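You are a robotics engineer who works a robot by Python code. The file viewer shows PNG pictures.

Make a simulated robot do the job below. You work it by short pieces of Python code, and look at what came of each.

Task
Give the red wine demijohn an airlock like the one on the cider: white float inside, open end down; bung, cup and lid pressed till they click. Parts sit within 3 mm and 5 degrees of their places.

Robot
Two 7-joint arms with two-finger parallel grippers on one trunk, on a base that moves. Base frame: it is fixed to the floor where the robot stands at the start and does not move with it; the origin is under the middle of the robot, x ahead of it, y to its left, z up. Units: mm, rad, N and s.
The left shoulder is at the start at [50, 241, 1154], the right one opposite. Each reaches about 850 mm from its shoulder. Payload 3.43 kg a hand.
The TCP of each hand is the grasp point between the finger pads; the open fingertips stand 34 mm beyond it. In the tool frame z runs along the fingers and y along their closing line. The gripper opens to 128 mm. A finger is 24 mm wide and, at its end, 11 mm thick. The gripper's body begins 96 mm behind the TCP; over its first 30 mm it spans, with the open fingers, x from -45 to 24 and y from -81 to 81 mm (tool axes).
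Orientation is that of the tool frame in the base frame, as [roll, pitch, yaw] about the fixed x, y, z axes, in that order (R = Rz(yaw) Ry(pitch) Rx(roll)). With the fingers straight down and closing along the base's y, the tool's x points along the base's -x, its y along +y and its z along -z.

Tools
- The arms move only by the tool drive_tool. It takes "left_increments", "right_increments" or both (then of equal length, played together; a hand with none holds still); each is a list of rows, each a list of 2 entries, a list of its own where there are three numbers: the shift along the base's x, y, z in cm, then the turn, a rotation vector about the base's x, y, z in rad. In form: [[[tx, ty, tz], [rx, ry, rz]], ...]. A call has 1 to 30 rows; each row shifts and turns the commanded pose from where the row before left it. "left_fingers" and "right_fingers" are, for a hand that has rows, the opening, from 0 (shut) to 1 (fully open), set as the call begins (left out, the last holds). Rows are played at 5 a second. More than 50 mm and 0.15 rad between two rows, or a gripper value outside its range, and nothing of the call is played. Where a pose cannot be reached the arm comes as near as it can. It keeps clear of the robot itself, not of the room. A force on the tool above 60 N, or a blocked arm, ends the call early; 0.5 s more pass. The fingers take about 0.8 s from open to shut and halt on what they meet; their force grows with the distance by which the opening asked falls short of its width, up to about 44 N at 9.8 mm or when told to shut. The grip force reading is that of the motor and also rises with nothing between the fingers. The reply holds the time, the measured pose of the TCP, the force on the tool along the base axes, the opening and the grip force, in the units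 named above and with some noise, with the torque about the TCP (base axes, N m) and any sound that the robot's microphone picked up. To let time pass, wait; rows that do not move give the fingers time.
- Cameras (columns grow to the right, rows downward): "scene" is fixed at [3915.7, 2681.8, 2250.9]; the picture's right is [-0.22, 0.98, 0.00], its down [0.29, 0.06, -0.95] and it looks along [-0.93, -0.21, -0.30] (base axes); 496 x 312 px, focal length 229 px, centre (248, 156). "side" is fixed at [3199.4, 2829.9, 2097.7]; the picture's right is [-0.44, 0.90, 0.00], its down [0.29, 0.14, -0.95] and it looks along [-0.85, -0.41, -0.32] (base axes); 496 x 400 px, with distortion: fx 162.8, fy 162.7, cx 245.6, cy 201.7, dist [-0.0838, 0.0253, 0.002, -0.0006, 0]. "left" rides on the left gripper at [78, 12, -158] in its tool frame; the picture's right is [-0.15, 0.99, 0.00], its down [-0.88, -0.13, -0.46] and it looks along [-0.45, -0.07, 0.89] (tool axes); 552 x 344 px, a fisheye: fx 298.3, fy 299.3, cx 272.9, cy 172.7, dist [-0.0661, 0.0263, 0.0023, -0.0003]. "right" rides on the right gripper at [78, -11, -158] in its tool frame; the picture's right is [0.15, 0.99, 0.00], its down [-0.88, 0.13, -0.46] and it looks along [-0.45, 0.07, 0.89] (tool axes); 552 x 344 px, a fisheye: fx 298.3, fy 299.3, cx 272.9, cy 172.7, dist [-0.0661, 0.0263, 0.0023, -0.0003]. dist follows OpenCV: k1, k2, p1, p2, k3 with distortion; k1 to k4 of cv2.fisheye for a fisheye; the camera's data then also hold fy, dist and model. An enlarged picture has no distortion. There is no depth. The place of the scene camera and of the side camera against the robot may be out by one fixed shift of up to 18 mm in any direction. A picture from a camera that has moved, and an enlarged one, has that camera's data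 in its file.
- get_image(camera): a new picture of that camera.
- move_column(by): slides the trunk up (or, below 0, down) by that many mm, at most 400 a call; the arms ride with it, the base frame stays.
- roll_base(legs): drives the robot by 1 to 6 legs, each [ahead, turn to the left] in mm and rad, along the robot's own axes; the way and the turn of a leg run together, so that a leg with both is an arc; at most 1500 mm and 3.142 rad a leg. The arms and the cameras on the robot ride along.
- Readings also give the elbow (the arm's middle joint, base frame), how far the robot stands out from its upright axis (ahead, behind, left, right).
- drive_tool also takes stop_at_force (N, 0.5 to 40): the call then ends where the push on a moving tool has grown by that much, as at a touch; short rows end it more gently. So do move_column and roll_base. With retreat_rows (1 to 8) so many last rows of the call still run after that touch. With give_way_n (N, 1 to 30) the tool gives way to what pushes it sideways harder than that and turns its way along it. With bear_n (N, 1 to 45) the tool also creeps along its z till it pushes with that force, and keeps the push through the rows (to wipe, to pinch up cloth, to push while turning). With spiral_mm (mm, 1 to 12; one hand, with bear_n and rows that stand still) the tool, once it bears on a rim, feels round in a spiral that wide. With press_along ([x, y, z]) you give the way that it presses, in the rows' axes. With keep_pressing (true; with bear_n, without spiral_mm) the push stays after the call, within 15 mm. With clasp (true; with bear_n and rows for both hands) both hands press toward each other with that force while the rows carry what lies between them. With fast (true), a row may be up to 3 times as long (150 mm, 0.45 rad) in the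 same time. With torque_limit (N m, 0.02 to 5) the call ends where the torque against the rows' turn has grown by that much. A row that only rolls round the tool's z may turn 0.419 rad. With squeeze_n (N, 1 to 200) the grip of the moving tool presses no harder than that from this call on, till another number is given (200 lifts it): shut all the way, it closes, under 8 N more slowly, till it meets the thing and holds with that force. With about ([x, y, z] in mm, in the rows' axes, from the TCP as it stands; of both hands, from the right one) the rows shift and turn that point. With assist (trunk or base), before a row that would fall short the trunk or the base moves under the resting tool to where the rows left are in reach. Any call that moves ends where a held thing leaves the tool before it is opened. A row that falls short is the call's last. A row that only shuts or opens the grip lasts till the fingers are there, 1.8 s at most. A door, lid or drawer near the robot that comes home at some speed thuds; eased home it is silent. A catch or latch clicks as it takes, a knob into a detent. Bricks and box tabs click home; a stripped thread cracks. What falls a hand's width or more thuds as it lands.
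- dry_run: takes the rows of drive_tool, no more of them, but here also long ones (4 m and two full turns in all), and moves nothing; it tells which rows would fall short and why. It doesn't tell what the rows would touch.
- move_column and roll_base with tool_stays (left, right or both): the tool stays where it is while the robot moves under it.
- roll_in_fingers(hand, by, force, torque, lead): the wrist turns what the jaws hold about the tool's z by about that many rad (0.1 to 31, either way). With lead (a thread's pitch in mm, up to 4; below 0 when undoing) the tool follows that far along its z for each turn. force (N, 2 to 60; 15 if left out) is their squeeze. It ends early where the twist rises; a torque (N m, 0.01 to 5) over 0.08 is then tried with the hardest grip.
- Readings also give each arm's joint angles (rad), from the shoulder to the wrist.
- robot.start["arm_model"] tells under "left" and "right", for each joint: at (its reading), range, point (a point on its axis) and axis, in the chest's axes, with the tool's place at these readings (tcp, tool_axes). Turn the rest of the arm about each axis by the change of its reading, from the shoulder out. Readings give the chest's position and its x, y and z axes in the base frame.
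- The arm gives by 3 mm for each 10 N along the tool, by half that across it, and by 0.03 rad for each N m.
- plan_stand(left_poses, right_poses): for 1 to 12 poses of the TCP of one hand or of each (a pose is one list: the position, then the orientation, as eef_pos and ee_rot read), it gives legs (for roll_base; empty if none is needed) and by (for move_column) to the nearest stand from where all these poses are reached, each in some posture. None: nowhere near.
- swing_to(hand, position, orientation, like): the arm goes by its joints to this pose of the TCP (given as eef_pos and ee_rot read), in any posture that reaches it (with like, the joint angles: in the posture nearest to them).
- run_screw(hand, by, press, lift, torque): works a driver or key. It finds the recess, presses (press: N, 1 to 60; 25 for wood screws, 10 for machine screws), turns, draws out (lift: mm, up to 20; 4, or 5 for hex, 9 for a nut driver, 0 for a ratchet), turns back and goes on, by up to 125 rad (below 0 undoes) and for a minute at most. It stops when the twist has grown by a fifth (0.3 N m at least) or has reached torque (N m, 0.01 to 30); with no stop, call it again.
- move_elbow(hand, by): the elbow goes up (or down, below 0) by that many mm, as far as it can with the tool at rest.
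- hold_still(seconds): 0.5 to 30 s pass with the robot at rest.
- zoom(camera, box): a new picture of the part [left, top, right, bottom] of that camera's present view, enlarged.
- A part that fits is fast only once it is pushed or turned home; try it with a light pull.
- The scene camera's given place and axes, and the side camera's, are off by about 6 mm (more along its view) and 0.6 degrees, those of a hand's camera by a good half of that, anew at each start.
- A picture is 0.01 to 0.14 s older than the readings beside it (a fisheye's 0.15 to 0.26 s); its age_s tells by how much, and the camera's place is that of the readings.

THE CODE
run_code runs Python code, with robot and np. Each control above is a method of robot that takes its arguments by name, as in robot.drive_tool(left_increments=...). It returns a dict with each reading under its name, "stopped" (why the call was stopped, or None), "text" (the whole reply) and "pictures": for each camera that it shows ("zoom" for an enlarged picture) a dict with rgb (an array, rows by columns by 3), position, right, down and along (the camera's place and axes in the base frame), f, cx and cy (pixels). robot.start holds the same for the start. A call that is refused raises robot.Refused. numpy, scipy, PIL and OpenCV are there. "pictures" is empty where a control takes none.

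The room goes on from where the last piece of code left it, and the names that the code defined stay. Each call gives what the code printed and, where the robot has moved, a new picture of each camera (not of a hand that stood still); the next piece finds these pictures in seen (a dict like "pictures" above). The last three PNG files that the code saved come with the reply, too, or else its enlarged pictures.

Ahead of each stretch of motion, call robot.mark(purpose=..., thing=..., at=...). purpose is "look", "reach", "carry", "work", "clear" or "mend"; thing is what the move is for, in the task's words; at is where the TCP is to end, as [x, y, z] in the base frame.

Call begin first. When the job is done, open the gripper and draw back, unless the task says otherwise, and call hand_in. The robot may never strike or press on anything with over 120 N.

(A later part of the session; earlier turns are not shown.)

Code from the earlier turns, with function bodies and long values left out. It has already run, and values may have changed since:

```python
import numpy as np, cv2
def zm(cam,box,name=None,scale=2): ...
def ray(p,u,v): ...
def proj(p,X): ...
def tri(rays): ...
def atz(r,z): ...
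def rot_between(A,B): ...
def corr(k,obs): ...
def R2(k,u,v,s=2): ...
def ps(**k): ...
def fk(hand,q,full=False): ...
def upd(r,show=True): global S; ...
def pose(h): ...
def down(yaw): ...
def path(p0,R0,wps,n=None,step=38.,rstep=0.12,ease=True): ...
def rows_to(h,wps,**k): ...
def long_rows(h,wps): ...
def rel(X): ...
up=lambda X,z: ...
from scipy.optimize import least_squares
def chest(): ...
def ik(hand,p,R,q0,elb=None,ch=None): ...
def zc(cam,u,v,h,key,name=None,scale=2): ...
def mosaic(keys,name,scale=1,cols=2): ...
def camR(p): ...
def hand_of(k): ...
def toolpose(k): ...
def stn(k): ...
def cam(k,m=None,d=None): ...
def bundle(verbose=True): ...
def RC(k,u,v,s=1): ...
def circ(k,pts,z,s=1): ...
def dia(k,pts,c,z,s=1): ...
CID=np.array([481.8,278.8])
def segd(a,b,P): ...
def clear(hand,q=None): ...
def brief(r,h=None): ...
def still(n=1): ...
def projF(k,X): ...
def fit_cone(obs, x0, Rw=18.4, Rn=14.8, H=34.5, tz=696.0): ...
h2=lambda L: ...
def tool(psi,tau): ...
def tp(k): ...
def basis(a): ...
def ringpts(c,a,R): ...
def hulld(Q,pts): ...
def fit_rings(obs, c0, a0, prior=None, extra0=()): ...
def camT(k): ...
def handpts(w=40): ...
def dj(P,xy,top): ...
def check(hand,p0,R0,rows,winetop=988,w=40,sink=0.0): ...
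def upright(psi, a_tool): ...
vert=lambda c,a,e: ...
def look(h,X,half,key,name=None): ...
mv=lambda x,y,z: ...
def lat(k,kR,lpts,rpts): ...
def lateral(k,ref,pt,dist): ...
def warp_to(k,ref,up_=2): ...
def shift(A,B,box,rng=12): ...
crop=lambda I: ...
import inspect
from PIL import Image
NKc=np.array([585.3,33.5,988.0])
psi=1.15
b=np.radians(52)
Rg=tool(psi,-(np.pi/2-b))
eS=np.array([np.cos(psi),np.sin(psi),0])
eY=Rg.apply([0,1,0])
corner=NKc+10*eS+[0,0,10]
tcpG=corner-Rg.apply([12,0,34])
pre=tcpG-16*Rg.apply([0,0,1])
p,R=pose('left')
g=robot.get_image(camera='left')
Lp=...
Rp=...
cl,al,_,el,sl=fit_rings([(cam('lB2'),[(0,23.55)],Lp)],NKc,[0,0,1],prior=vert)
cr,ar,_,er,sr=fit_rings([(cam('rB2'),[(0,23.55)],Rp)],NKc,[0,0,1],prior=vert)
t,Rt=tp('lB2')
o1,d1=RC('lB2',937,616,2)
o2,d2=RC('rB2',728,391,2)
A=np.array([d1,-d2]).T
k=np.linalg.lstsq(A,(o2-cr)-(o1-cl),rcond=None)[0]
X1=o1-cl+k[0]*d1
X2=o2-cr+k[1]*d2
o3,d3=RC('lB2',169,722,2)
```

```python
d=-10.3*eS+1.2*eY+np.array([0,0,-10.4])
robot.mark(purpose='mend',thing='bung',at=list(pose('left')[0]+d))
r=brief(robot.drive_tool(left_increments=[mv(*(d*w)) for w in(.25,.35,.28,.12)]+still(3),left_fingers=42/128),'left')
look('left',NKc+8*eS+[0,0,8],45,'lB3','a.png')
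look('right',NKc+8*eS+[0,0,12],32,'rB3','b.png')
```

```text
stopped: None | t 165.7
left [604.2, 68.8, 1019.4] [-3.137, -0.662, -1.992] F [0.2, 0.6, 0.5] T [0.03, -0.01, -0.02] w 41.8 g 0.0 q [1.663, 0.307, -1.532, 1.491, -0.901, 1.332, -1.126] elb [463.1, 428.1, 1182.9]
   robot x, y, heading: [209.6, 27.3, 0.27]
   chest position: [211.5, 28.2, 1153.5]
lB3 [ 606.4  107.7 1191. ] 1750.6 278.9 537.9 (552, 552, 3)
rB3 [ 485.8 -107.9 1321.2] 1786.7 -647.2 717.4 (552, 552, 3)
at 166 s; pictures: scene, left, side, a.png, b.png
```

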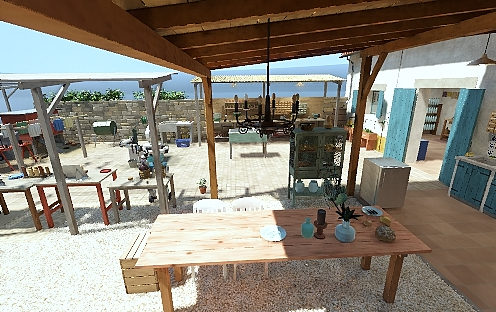

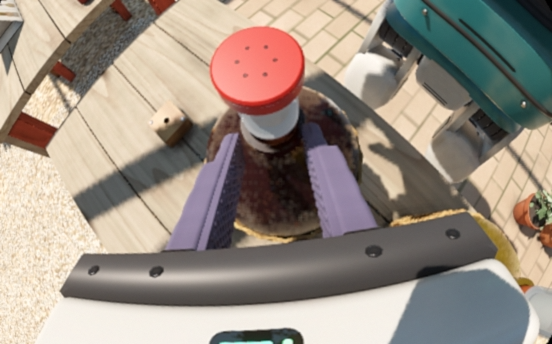

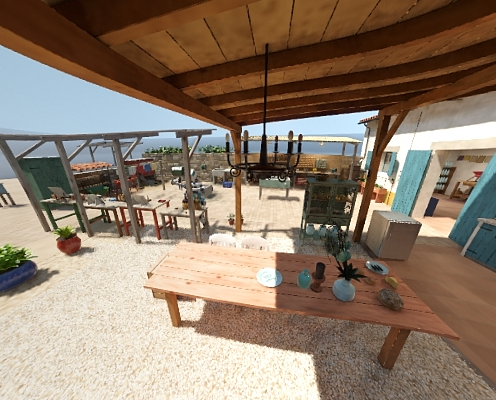

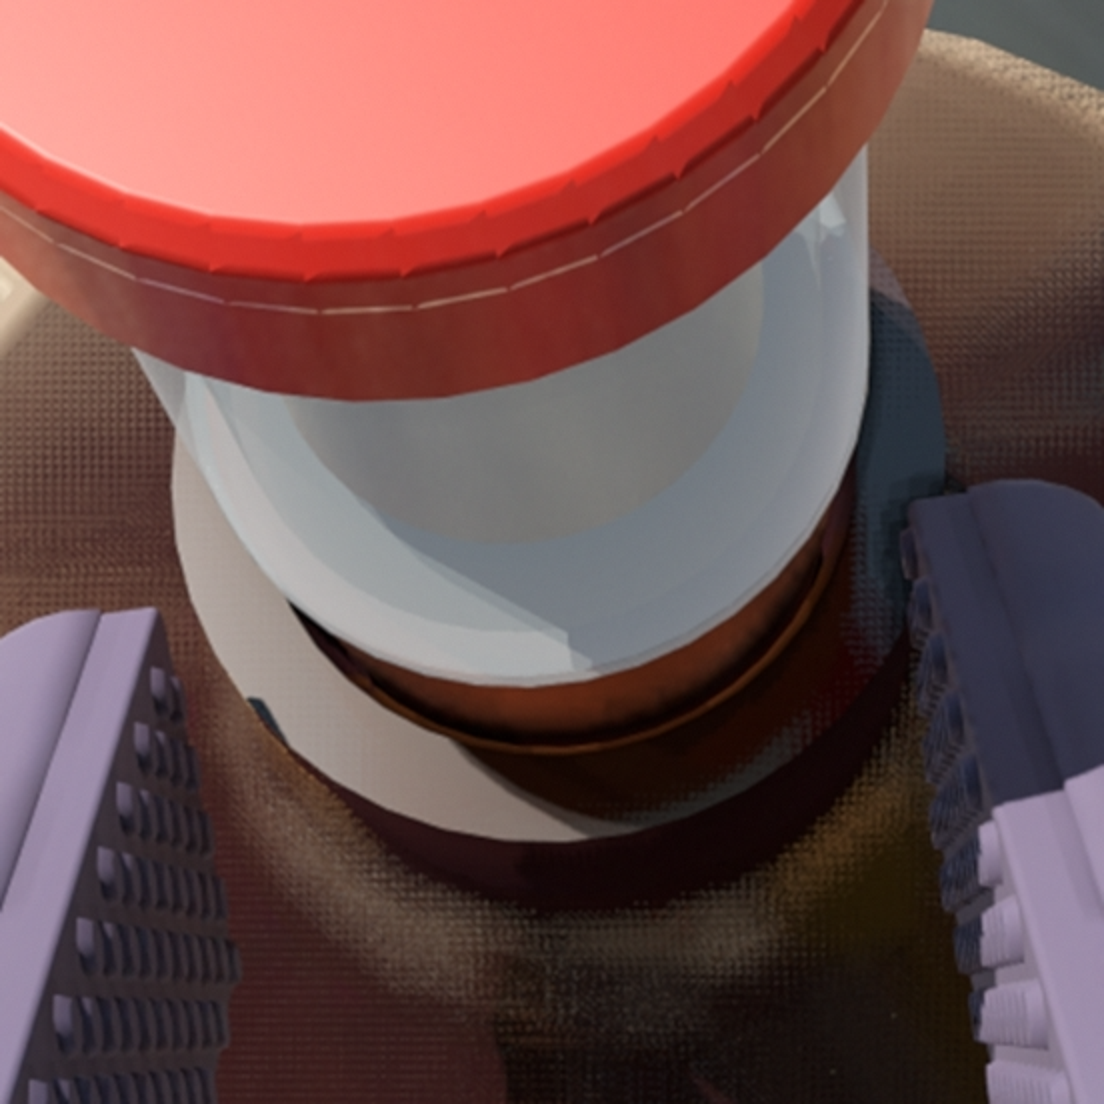

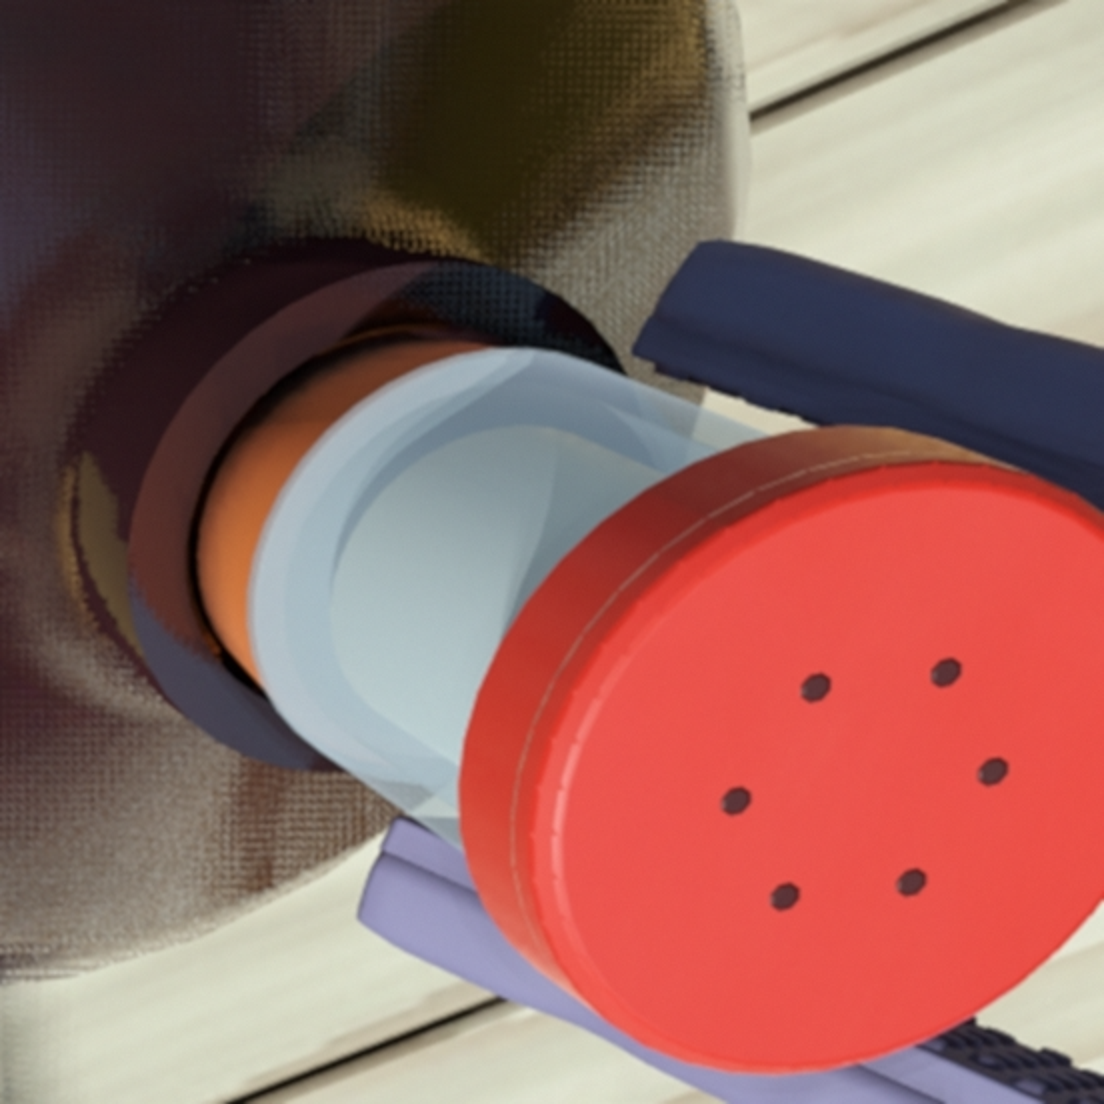

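```python
Lp=h2([(171,485),(177,550),(198,622),(246,702),(300,758),(370,803),(450,831),(540,842),(620,836),(945,440),(935,368),(905,300),(176,430)])
cl3,al,_,el,sl=fit_rings([(cam('lB3'),[(0,23.55)],Lp)],NKc,[0,0,1],prior=vert); print(cl3,np.round(el,1),sl)
def corners(kl,kr,cl,pairs):
    t,Rt=tp(kl)
    for uvl,uvr in pairs:
        o1,d1=RC(kl,*uvl,2); oT=Rt.inv().apply(o1-t); dT=Rt.inv().apply(d1); XT=oT+dT*(34-oT[2])/dT[2]; X=t+Rt.apply(XT)-cl
        print('mono',XT.round(1),'s,y,h',round(X@eS,1),round(X@eY,1),round(X[2],1))
        if uvr:
            o2,d2=RC(kr,*uvr,2); k=np.linalg.lstsq(np.array([d1,-d2]).T,(o2-cr)-(o1-cl),rcond=None)[0]
            print('  stereo',[(round(float(X@eS),1),round(float(X@eY),1),round(float(X[2]),1)) for X in(o1-cl+k[0]*d1,o2-cr+k[1]*d2)])
corners('lB3','rB3',cl3,[((910,503),(632,351)),((156,607),(400,818))])
# cup bottom ring (cup is seated in the bung): its offset in the neck
Cp=h2([(230,530),(290,598),(350,643),(430,675),(520,686),(600,680),(680,650),(760,596),(820,520),(855,450),(867,380)])
cc,_,ex,e_,s_=fit_rings([(cam('lB3'),lambda e:[(0,e[0]),(50,e[0])],Cp)],cl3+[0,0,16],[0,0,1],prior=lambda c,a,e:[a[0]/.002,a[1]/.002,(c[2]-cl3[2]-16)/.05],extra0=[19]); print((cc-cl3)@eS,(cc-cl3)@eY,ex,np.round(e_,1))
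```

```text
[585.73  34.72 989.37] [ 0.  -0.   0.2 -0.1  0.3  0.2 -0.3 -0.4  0.1  0.   0.9 -0.8 -0.2 -0.  -0.1] [0.04 0.12 0.37 0.   0.  ]
mono [11.5 21.8 34. ] s,y,h 9.0 20.4 9.6
  stereo [(9.1, 20.4, 10.0), (9.1, 20.7, 10.0)]
mono [ 11.7 -21.9  34. ] s,y,h 8.9 -23.3 9.9
  stereo [(9.2, -23.2, 10.8), (9.2, -23.6, 10.8)]
-0.2230834890482288 0.09420333786686516 [19.08] [ 1.5 -0.9 -0.5 -0.7 -0.7  1.   0.5  0.8 -0.6  0.5 -0.7 -0.1  0.1 -0. ]
at 166 s; pictures: none, as the robot has not moved
```

```python
d=-0.8*eS+1.4*eY
r=brief(robot.drive_tool(left_increments=[mv(*(d*w)) for w in(.6,.4)]+still(3),left_fingers=36.5/128),'left')
look('left',NKc+8*eS+[0,0,8],45,'lB4','a.png')
A=warp_to('lB3','lB4'); B=warp_to('lB4','lB4')
for nm,box in dict(neckL=(160,440,230,560),neckF=(380,790,560,860),cup=(330,620,700,700)).items(): print(nm,shift(A,B,box,35))
```

```text
stopped: None | t 166.8
left [600.8, 67.8, 1019.0] [-3.137, -0.662, -1.992] F [0.3, 0.3, 0.2] T [0.01, 0.01, 0.03] w 39.0 g 0.0 q [1.663, 0.311, -1.532, 1.499, -0.901, 1.326, -1.121] elb [462.6, 427.4, 1181.9]
   robot x, y, heading: [209.6, 27.3, 0.27]
   chest position: [211.5, 28.2, 1153.5]
lB4 [ 603.8  107.6 1191.9] 1750.6 298.8 529.5 (552, 552, 3)
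neckL (-24.9, 25.5, 0.994)
neckF (-19.1, 25.9, 0.99)
cup (-21.9, 27.0, 0.913)
at 167 s; pictures: scene, left, side, a.png
```

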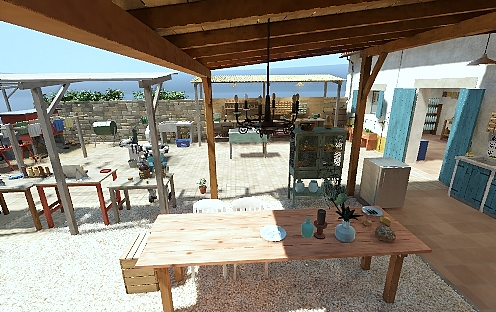

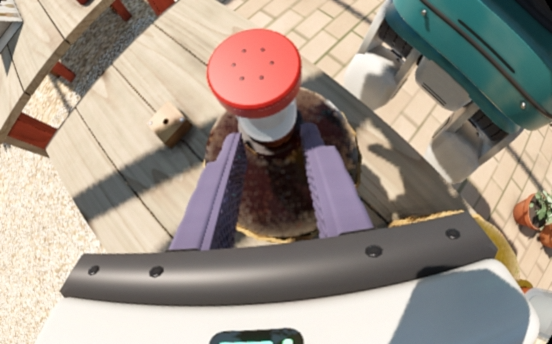

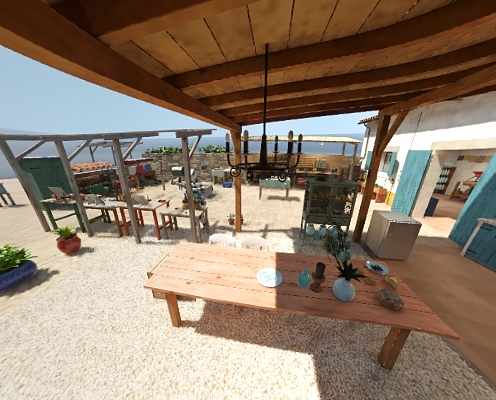

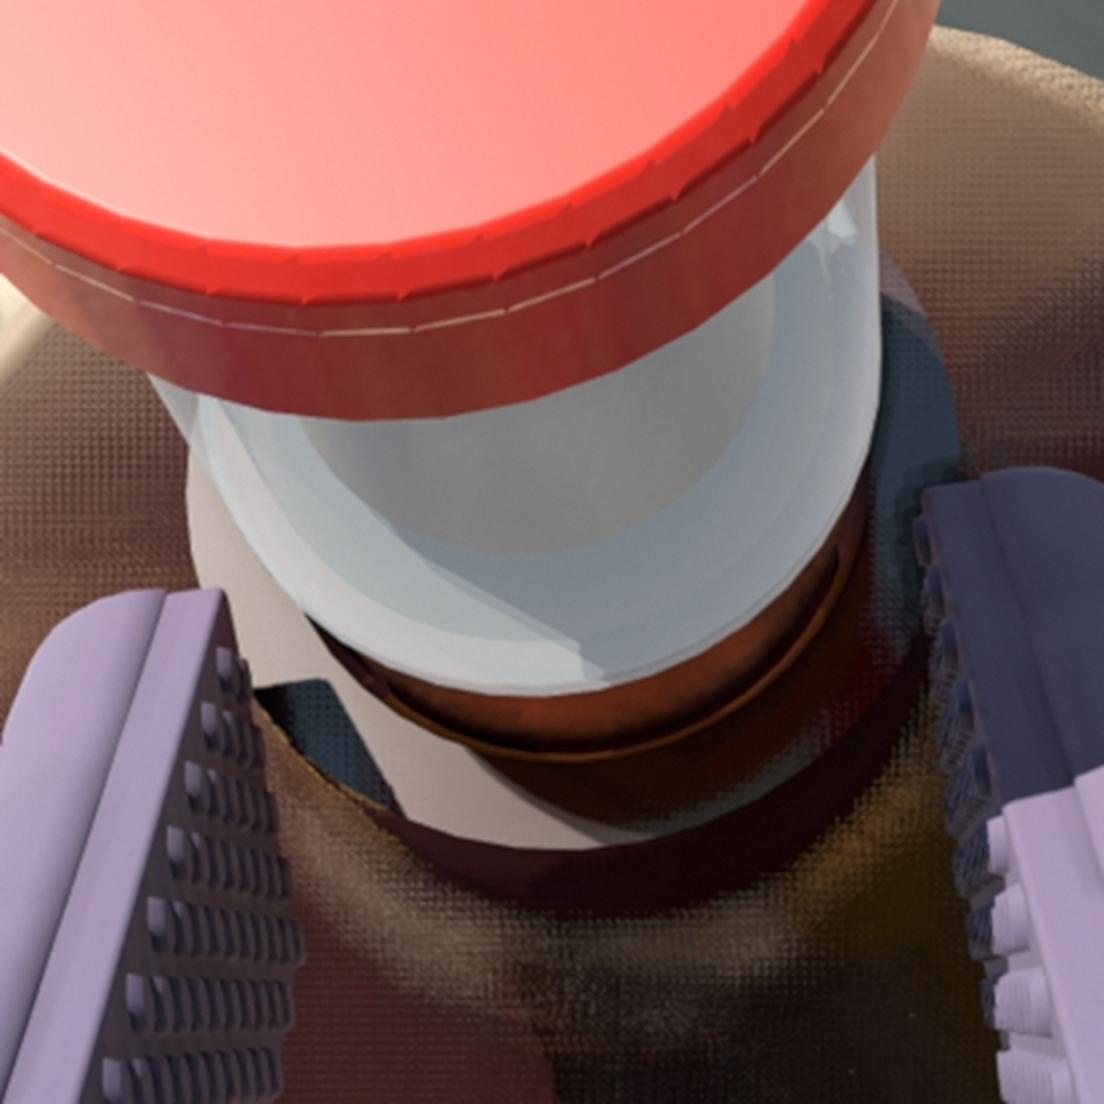

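```python
r=brief(robot.drive_tool(left_increments=still(7),left_fingers=0.0,squeeze_n=10),'left')
look('left',NKc+8*eS+[0,0,8],45,'lB5','a.png')
look('right',NKc+8*eS+[0,0,12],32,'rB5','b.png')
A=warp_to('lB4','lB5'); B=warp_to('lB5','lB5')
for nm,box in dict(neckL=(170,440,230,540),neckF=(440,810,600,870),cup=(400,640,700,710),lid=(200,280,700,440)).items(): print(nm,shift(A,B,box,35))
```

```text
stopped: None | t 169.4
left [601.1, 68.2, 1019.1] [-3.135, -0.663, -1.99] F [1.9, 1.2, 1.4] T [-0.02, 0.01, 0.06] w 29.5 g 7.8 q [1.663, 0.314, -1.532, 1.504, -0.902, 1.323, -1.119] elb [458.5, 426.6, 1180.6]
   robot x, y, heading: [209.6, 27.3, 0.27]
   chest position: [211.6, 28.4, 1153.5]
   heard: snap
lB5 [ 605.5  107.6 1191.2] 1750.6 279.8 535.9 (552, 552, 3)
rB5 [ 485.4 -106.8 1321. ] 1789.3 -646.5 713.6 (552, 552, 3)
neckL (2.8, -10.7, 0.992)
neckF (11.1, -7.9, 0.971)
cup (2.4, -12.6, 0.997)
lid (-0.1, -20.9, 0.99)
at 169 s; pictures: scene, left, side, a.png, b.png
```

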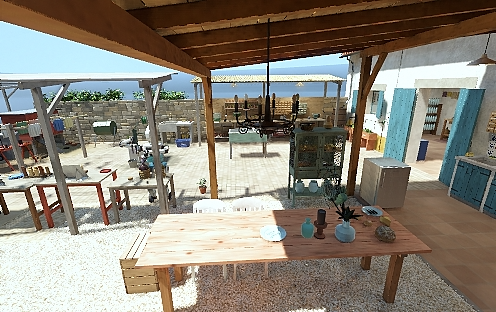

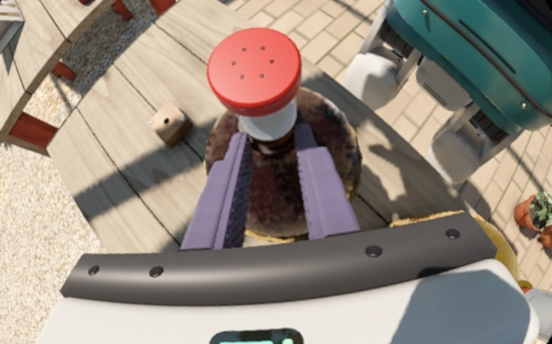

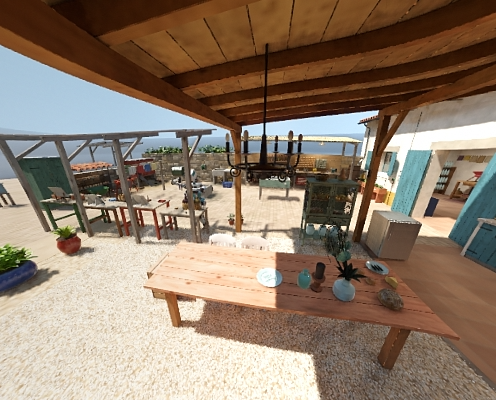

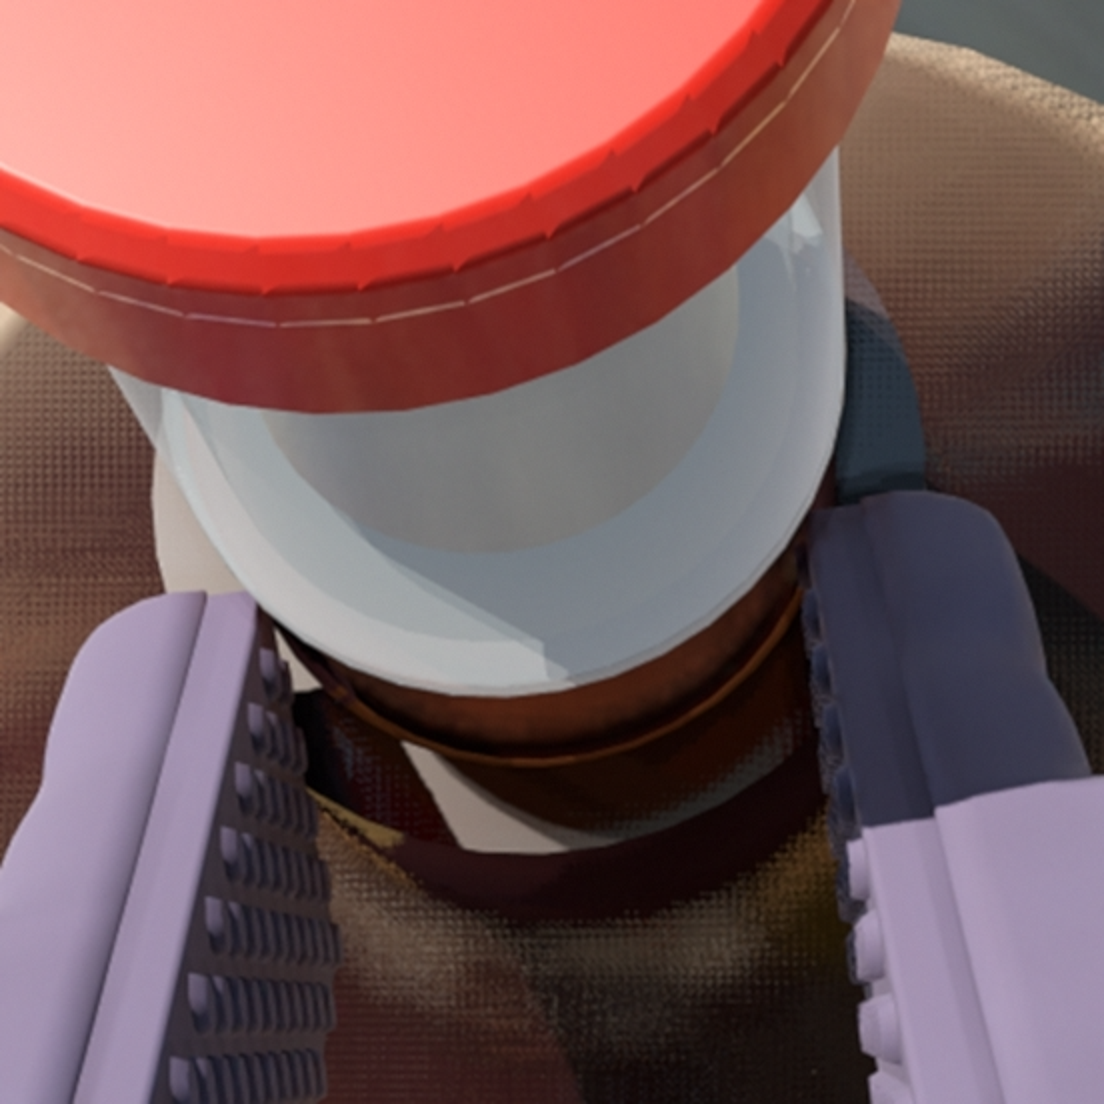

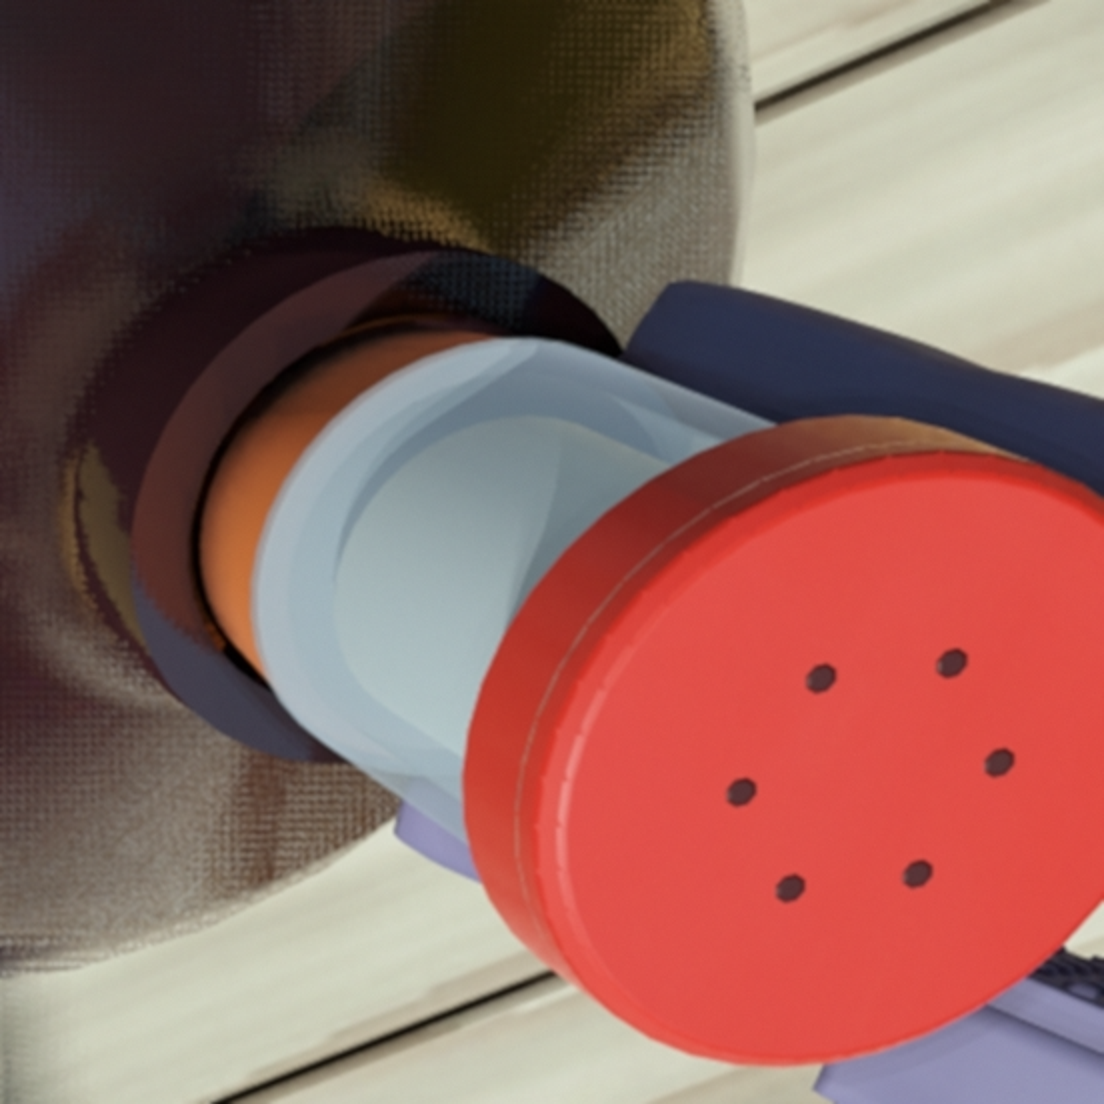

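```python
robot.mark(purpose='work',thing='bung',at=list(pose('left')[0]+[0,0,1.8]))
r=brief(robot.drive_tool(left_increments=[mv(0,0,.6)]*3+still(3)),'left')
print(r.get('left_mean force'))
look('left',NKc+8*eS+[0,0,8],45,'lB6','a.png')
look('right',NKc+8*eS+[0,0,12],32,'rB6','b.png')
A=warp_to('rB5','rB6'); B=warp_to('rB6','rB6')
for nm,box in dict(neck=(130,280,380,480),neck2=(140,600,300,770),cup=(240,420,340,700),holes=(700,620,1030,920)).items(): print(nm,shift(A,B,box,35))
```

```text
stopped: None | t 170.7
left [601.1, 68.1, 1019.2] [-3.136, -0.659, -1.991] F [2.1, 2.3, -2.4] T [0.08, -0.1, 0.07] w 29.5 g 7.3 q [1.665, 0.312, -1.532, 1.504, -0.904, 1.325, -1.115] elb [462.1, 428.0, 1178.0]
   robot x, y, heading: [209.6, 27.3, 0.27]
   chest position: [211.9, 28.3, 1153.5]
[2.23, 0.36, -2.35]
lB6 [ 603.9  106.9 1191.4] 1750.6 295.7 526.8 (552, 552, 3)
rB6 [ 485.7 -106.9 1321. ] 1789.3 -646.5 714.8 (552, 552, 3)
neck (1.1, -2.8, 1.0)
neck2 (0.9, -2.0, 0.999)
cup (0.8, -2.3, 1.0)
holes (1.2, -3.3, 0.997)
at 171 s; pictures: scene, side, a.png, b.png
```

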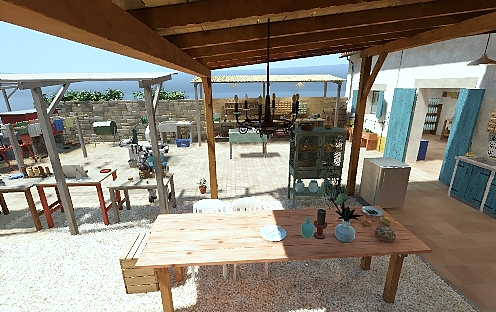

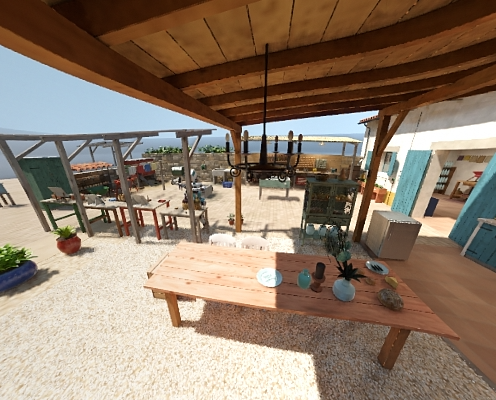

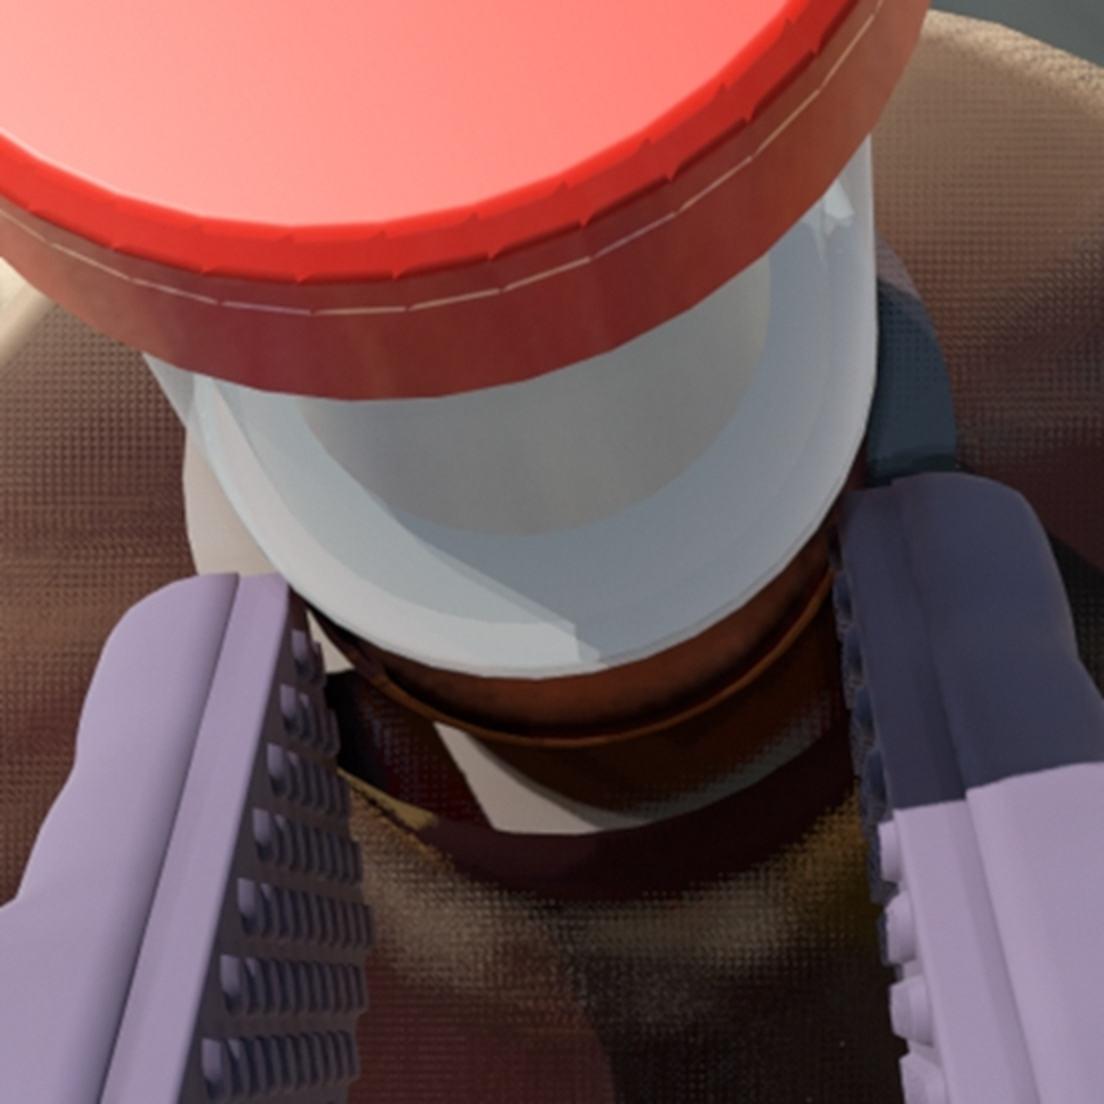

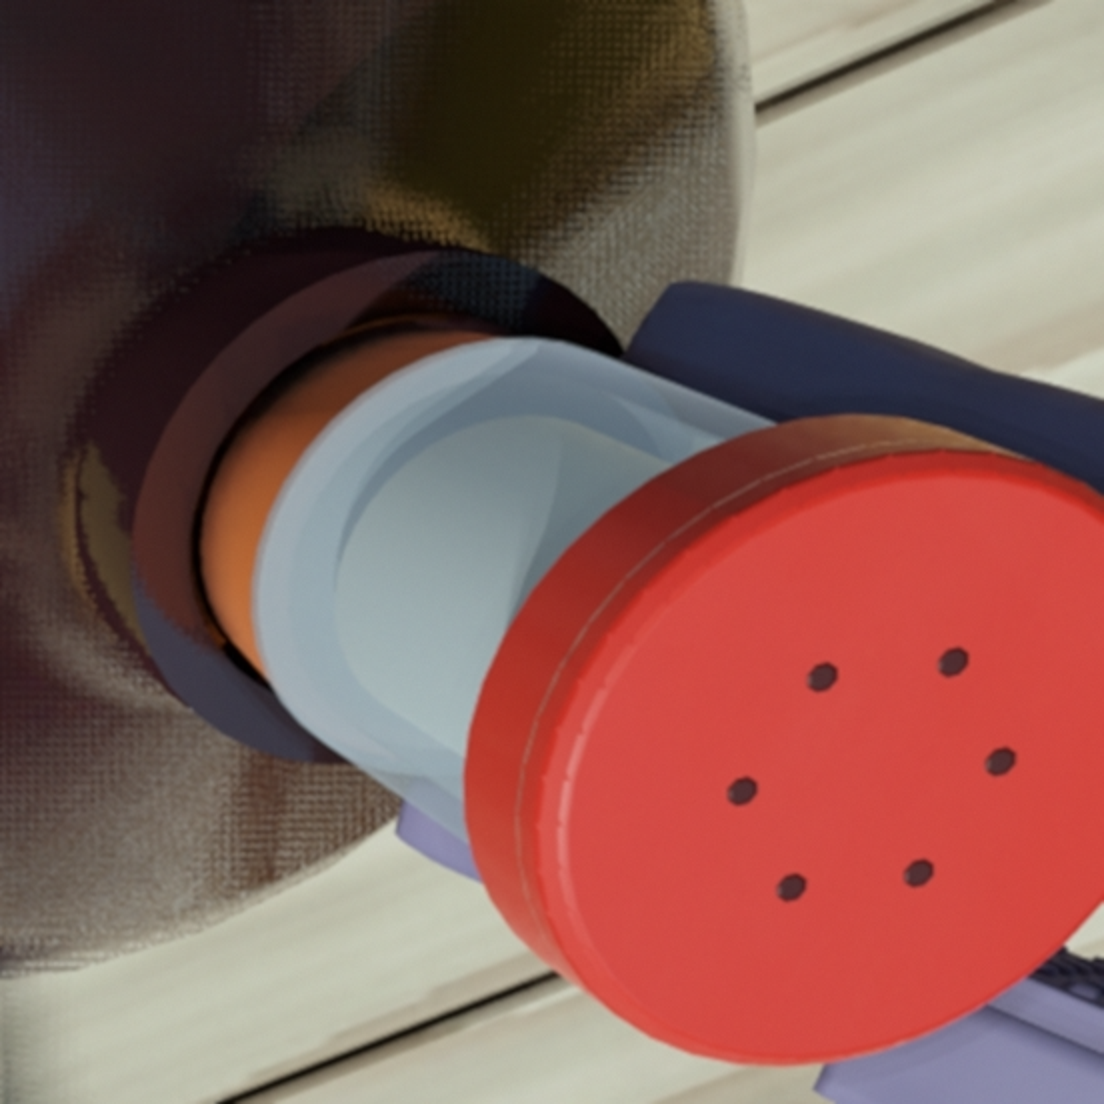

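```python
park=np.array([657.,198,1074]); Rpark=tool(1.15,-1.2)
robot.mark(purpose='clear',thing='bung',at=list(park))
r=brief(robot.drive_tool(left_increments=[mv(0,0,-.8)]+still(3),left_fingers=0.7),'left')
if r['left_grip_width']>48 and 'heard' not in r:
    p,R=pose('left')
    rows=path(p,R,[(p+25*eS+[0,0,16],R),(park,Rpark)],n=9)
    r=brief(robot.drive_tool(left_increments=rows+still(2)))
    look('left',[585,33,995],30,'lC1','b.png')
    look('left',[585,33,1028],62,'lC2','a.png')
    look('left',[*CID,1028],60,'lC3','c.png')
```

```text
stopped: None | t 172.7
left [601.0, 68.4, 1019.2] [3.14, -0.66, -1.992] F [-0.3, -0.2, -0.5] T [0.0, 0.04, 0.0] w 89.4 g 0.1 q [1.665, 0.307, -1.531, 1.496, -0.901, 1.333, -1.119] elb [462.3, 425.6, 1181.6]
   robot x, y, heading: [209.6, 27.3, 0.27]
   chest position: [211.5, 28.2, 1153.5]
stopped: None | t 175.0
left [658.3, 196.2, 1073.2] [3.141, -1.2, -1.986] F [0.1, 0.1, 0.0] T [-0.05, -0.01, 0.04] w 89.4 g 0.1 q [1.475, 0.377, -1.323, 0.897, -0.559, 1.789, -1.536] elb [451.8, 448.5, 1131.0]
right [563.9, -118.3, 1163.3] [3.141, 0.001, 2.842] F [-0.1, -0.5, -0.7] T [0.0, 0.0, -0.01] w 89.1 g 0.0 q [2.26, 0.984, -1.468, 2.049, -0.878, 1.955, -1.347] elb [528.1, -389.3, 1273.8]
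   robot x, y, heading: [209.6, 27.3, 0.27]
   chest position: [211.5, 28.2, 1153.5]
lC1 [ 696.9  309.9 1201.8] 2059.2 267.8 773.1 (552, 552, 3)
lC2 [ 696.9  309.9 1201.8] 1128.1 287.8 667.1 (552, 552, 3)
lC3 [ 696.9  309.9 1201.8] 607.8 -366.7 258.2 (552, 552, 3)
at 175 s; pictures: scene, left, side, b.png, a.png, c.png
```

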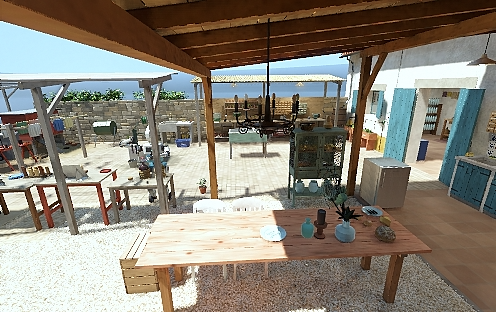

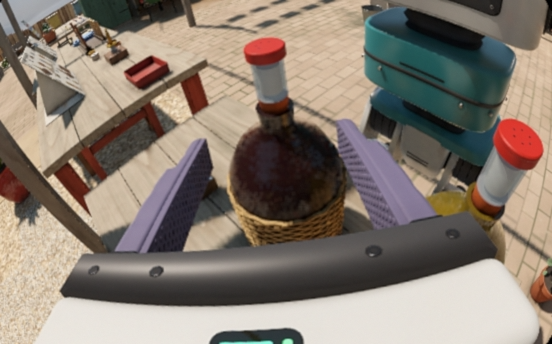

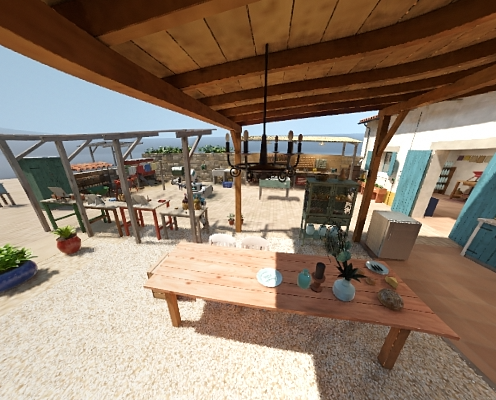

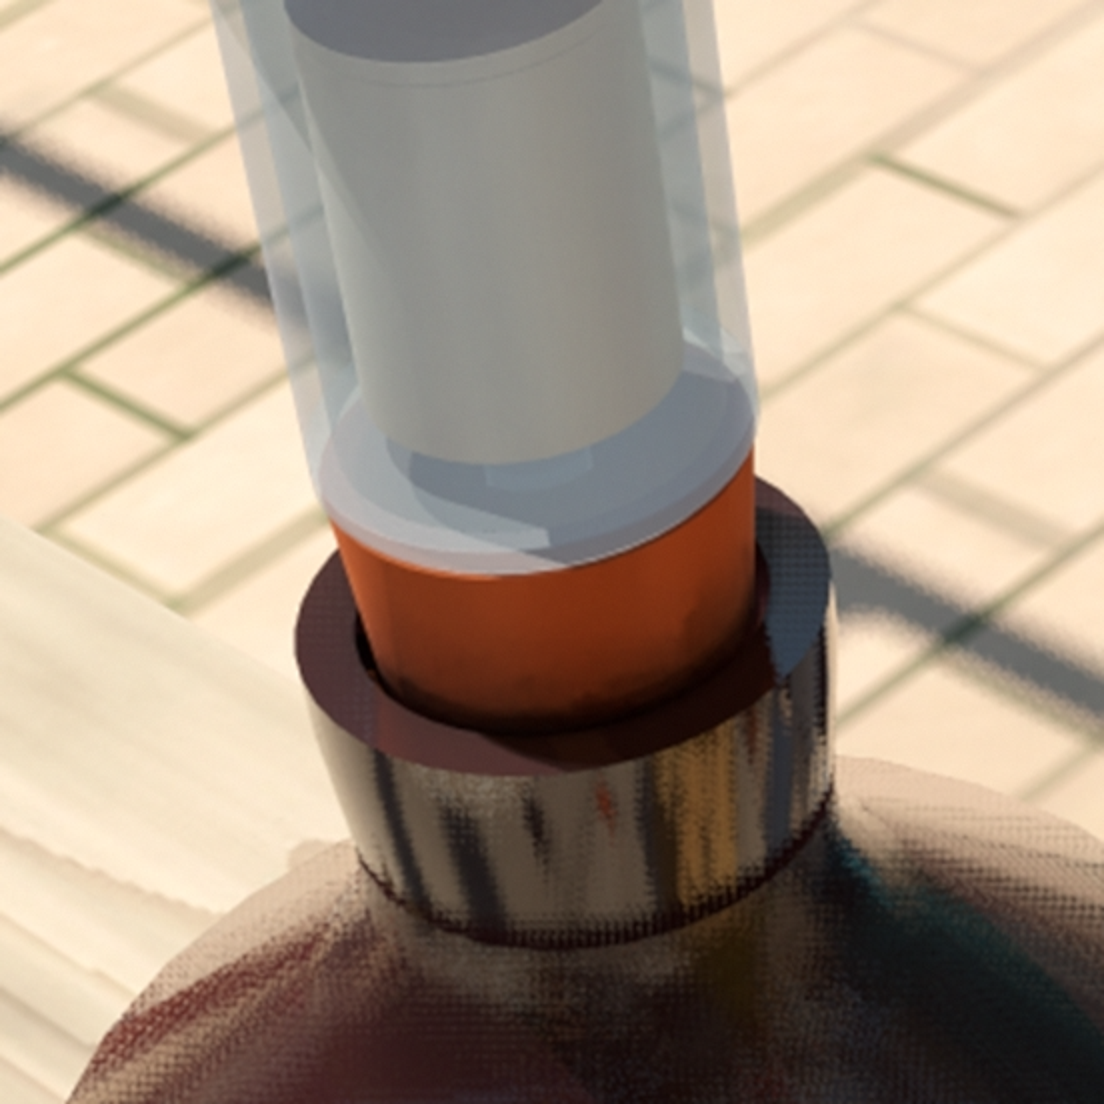

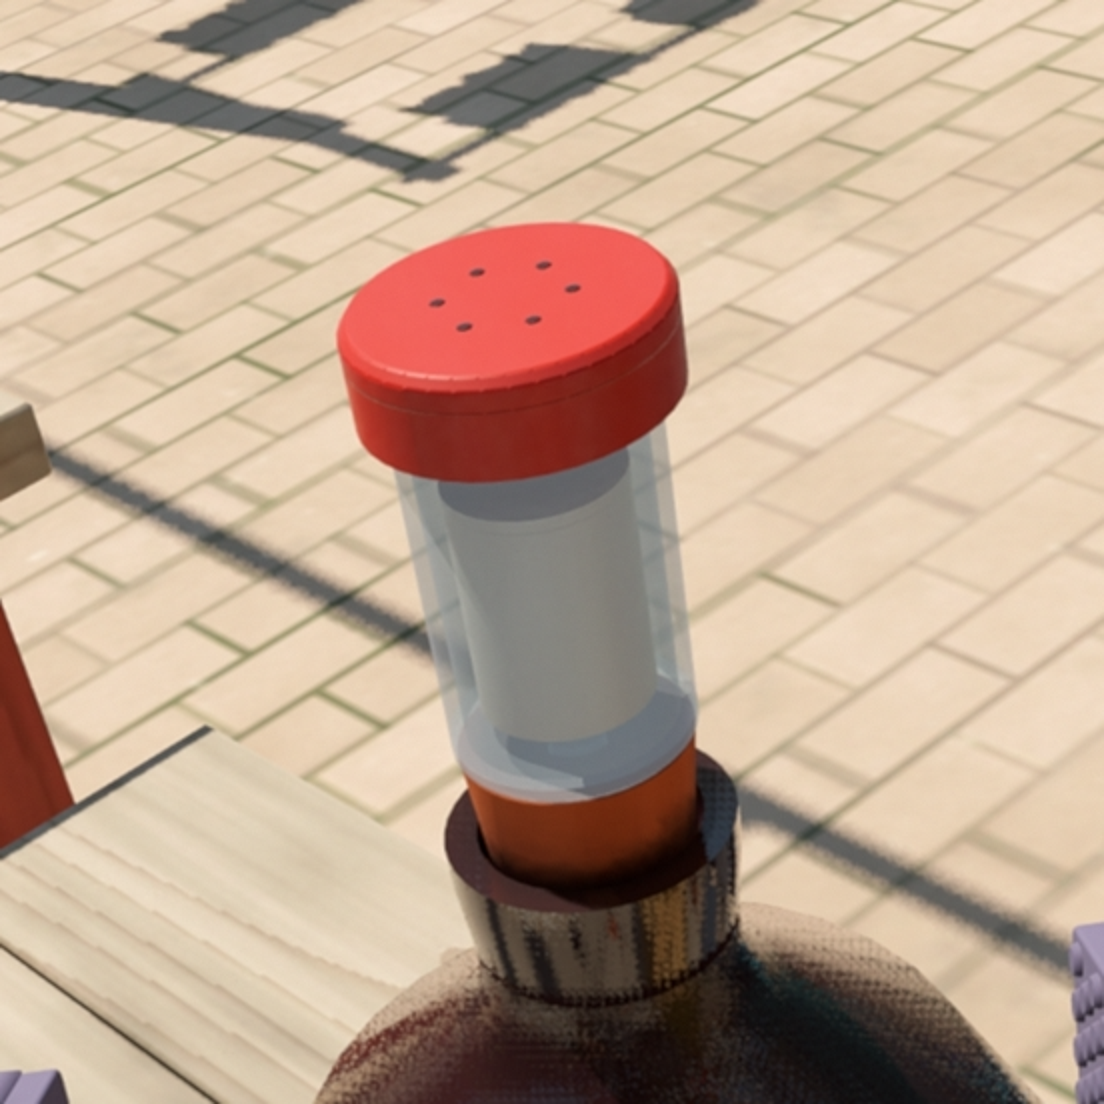

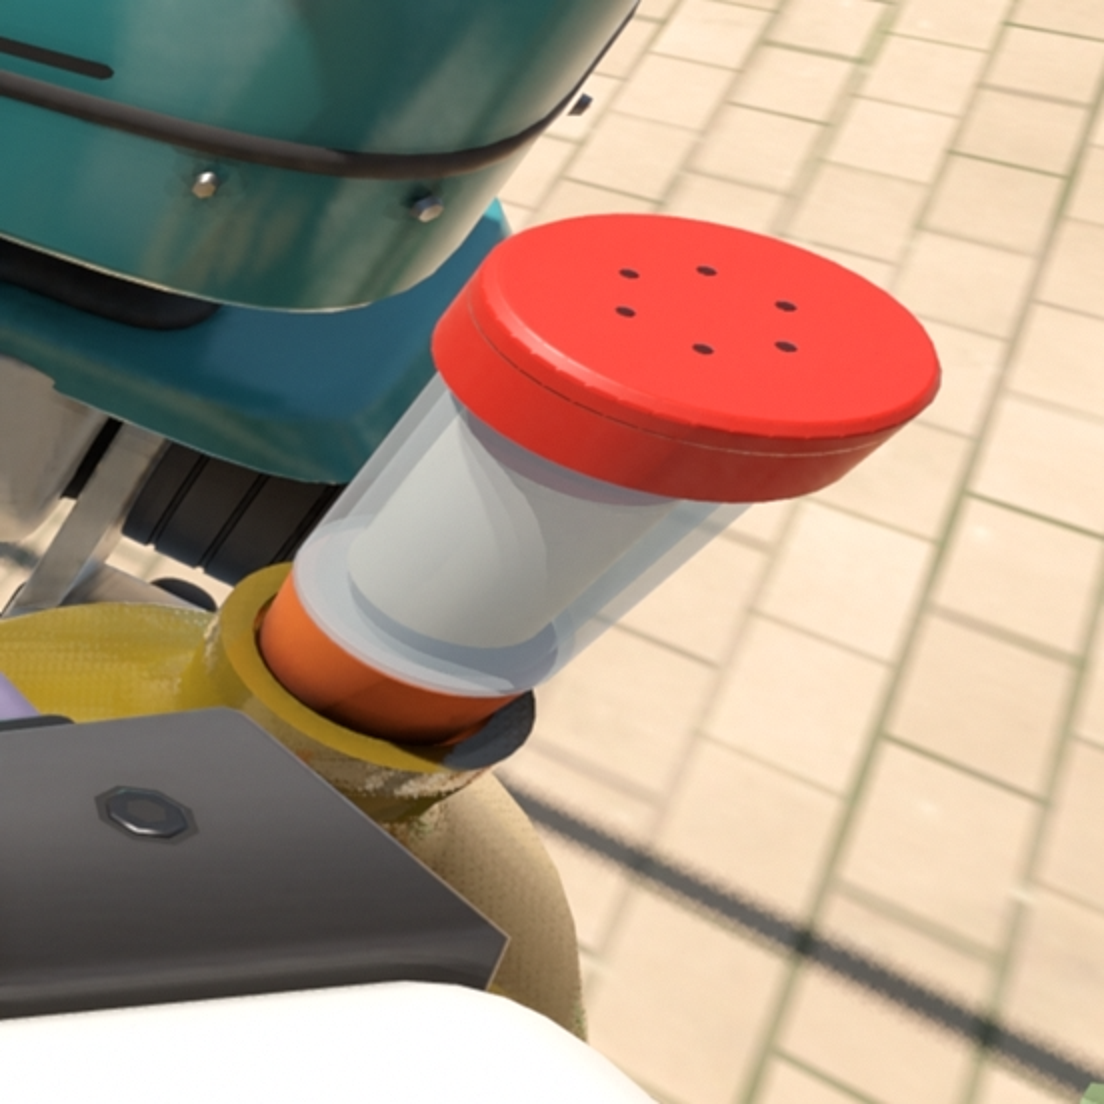

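```python
A=warp_to('lx3','lC1'); B=warp_to('lC1','lC1')
for nm,box in dict(neckL=(280,565,335,720),neckR=(785,475,845,625),cupbot=(365,515,725,595),floatbot=(350,380,700,470)).items(): print(nm,shift(A,B,box,40))
def ringh(C,c,pts,R=None,h0=50):
    f=lambda x:hulld(proj(C,ringpts(c+[0,0,x[0]],np.array([0,0,1.]),R or x[1])),pts)
    s=least_squares(f,[h0] if R else [h0,15.]); return s.x.round(1),np.abs(s.fun).max().round(1)
C=cam('lC2')
nk=h2([(444,840),(452,806),(450,866),(475,893),(520,909),(570,911),(625,903),(680,880),(720,848),(738,812),(735,785),(715,760)])
cw,_,_,e,_=fit_rings([(C,[(0,23.55)],nk)],NKc,[0,0,1],prior=vert); print('wine neck',cw,np.abs(e).max().round(1))
print('wine cup bottom',ringh(C,cw,h2([(470,776),(510,798),(560,803),(620,792),(670,765),(695,735)]),19.05,16))
print('wine float bottom',ringh(C,cw,h2([(490,722),(520,737),(560,741),(610,731),(645,708)]),14.2,25))
print('wine lid bottom',ringh(C,cw,h2([(365,448),(400,470),(470,483),(550,475),(620,449),(670,414)]),22.6,69))
lid=h2([(337,338),(345,305),(385,268),(450,238),(520,224),(580,224),(640,241),(674,270),(683,320),(688,375),(670,414),(620,449),(550,475),(470,483),(400,470),(365,448),(348,400)])
print('lid centre vs neck',(fit_rings([(C,[(0,22.6),(12.5,22.6),(14,21.2)],lid)],cw+[0,0,69],[0,0,1],prior=lambda c,a,e:[(c[2]-cw[2]-69.2)/3])[:2][0]-cw).round(1))
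C=cam('lC3')
nk=h2([(218,615),(226,592),(255,570),(285,563),(225,660),(255,695),(310,733),(380,762),(440,771),(495,763),(528,738),(535,710)])
cc,_,_,e,_=fit_rings([(C,[(0,23.55)],nk)],[*CID,988],[0,0,1],prior=vert); print('cider neck',cc,np.abs(e).max().round(1))
print('cider cup bottom',ringh(C,cc,h2([(294,585),(315,625),(360,663),(420,689),(480,697),(520,691)]),19.05,16))
print('cider float bottom',ringh(C,cc,h2([(350,575),(375,610),(420,635),(470,647),(515,643)]),14.2,25))
print('cider lid bottom',ringh(C,cc,h2([(437,370),(480,418),(560,463),(650,493),(740,502),(800,496)]),22.6,69))
print(clear('left'),clear('right'))
Image.fromarray(robot.get_image(camera='right')['pictures']['right']['rgb']).resize((1104,688)).save('a.png')
```

```text
neckL (21.9, 16.3, 0.982)
neckR (22.5, 13.0, 0.975)
cupbot (21.4, 16.9, 0.997)
floatbot (19.8, 16.7, 0.997)
wine neck [585.46  33.49 989.56] 1.2
wine cup bottom (array([16.6]), np.float64(1.5))
wine float bottom (array([23.9]), np.float64(1.3))
wine lid bottom (array([68.8]), np.float64(0.9))
lid centre vs neck [ 0.9  1.2 69.5]
cider neck [481.91 276.19 989.28] 1.3
cider cup bottom (array([16.6]), np.float64(2.1))
cider float bottom (array([23.4]), np.float64(1.7))
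cider lid bottom (array([68.6]), np.float64(2.5))
{'cider': [167, 172, 195], 'wine': [422, 392, 178]} {'cider': [502, 522, 416], 'wine': [355, 363, 180]}
at 175 s; pictures: a.png
```

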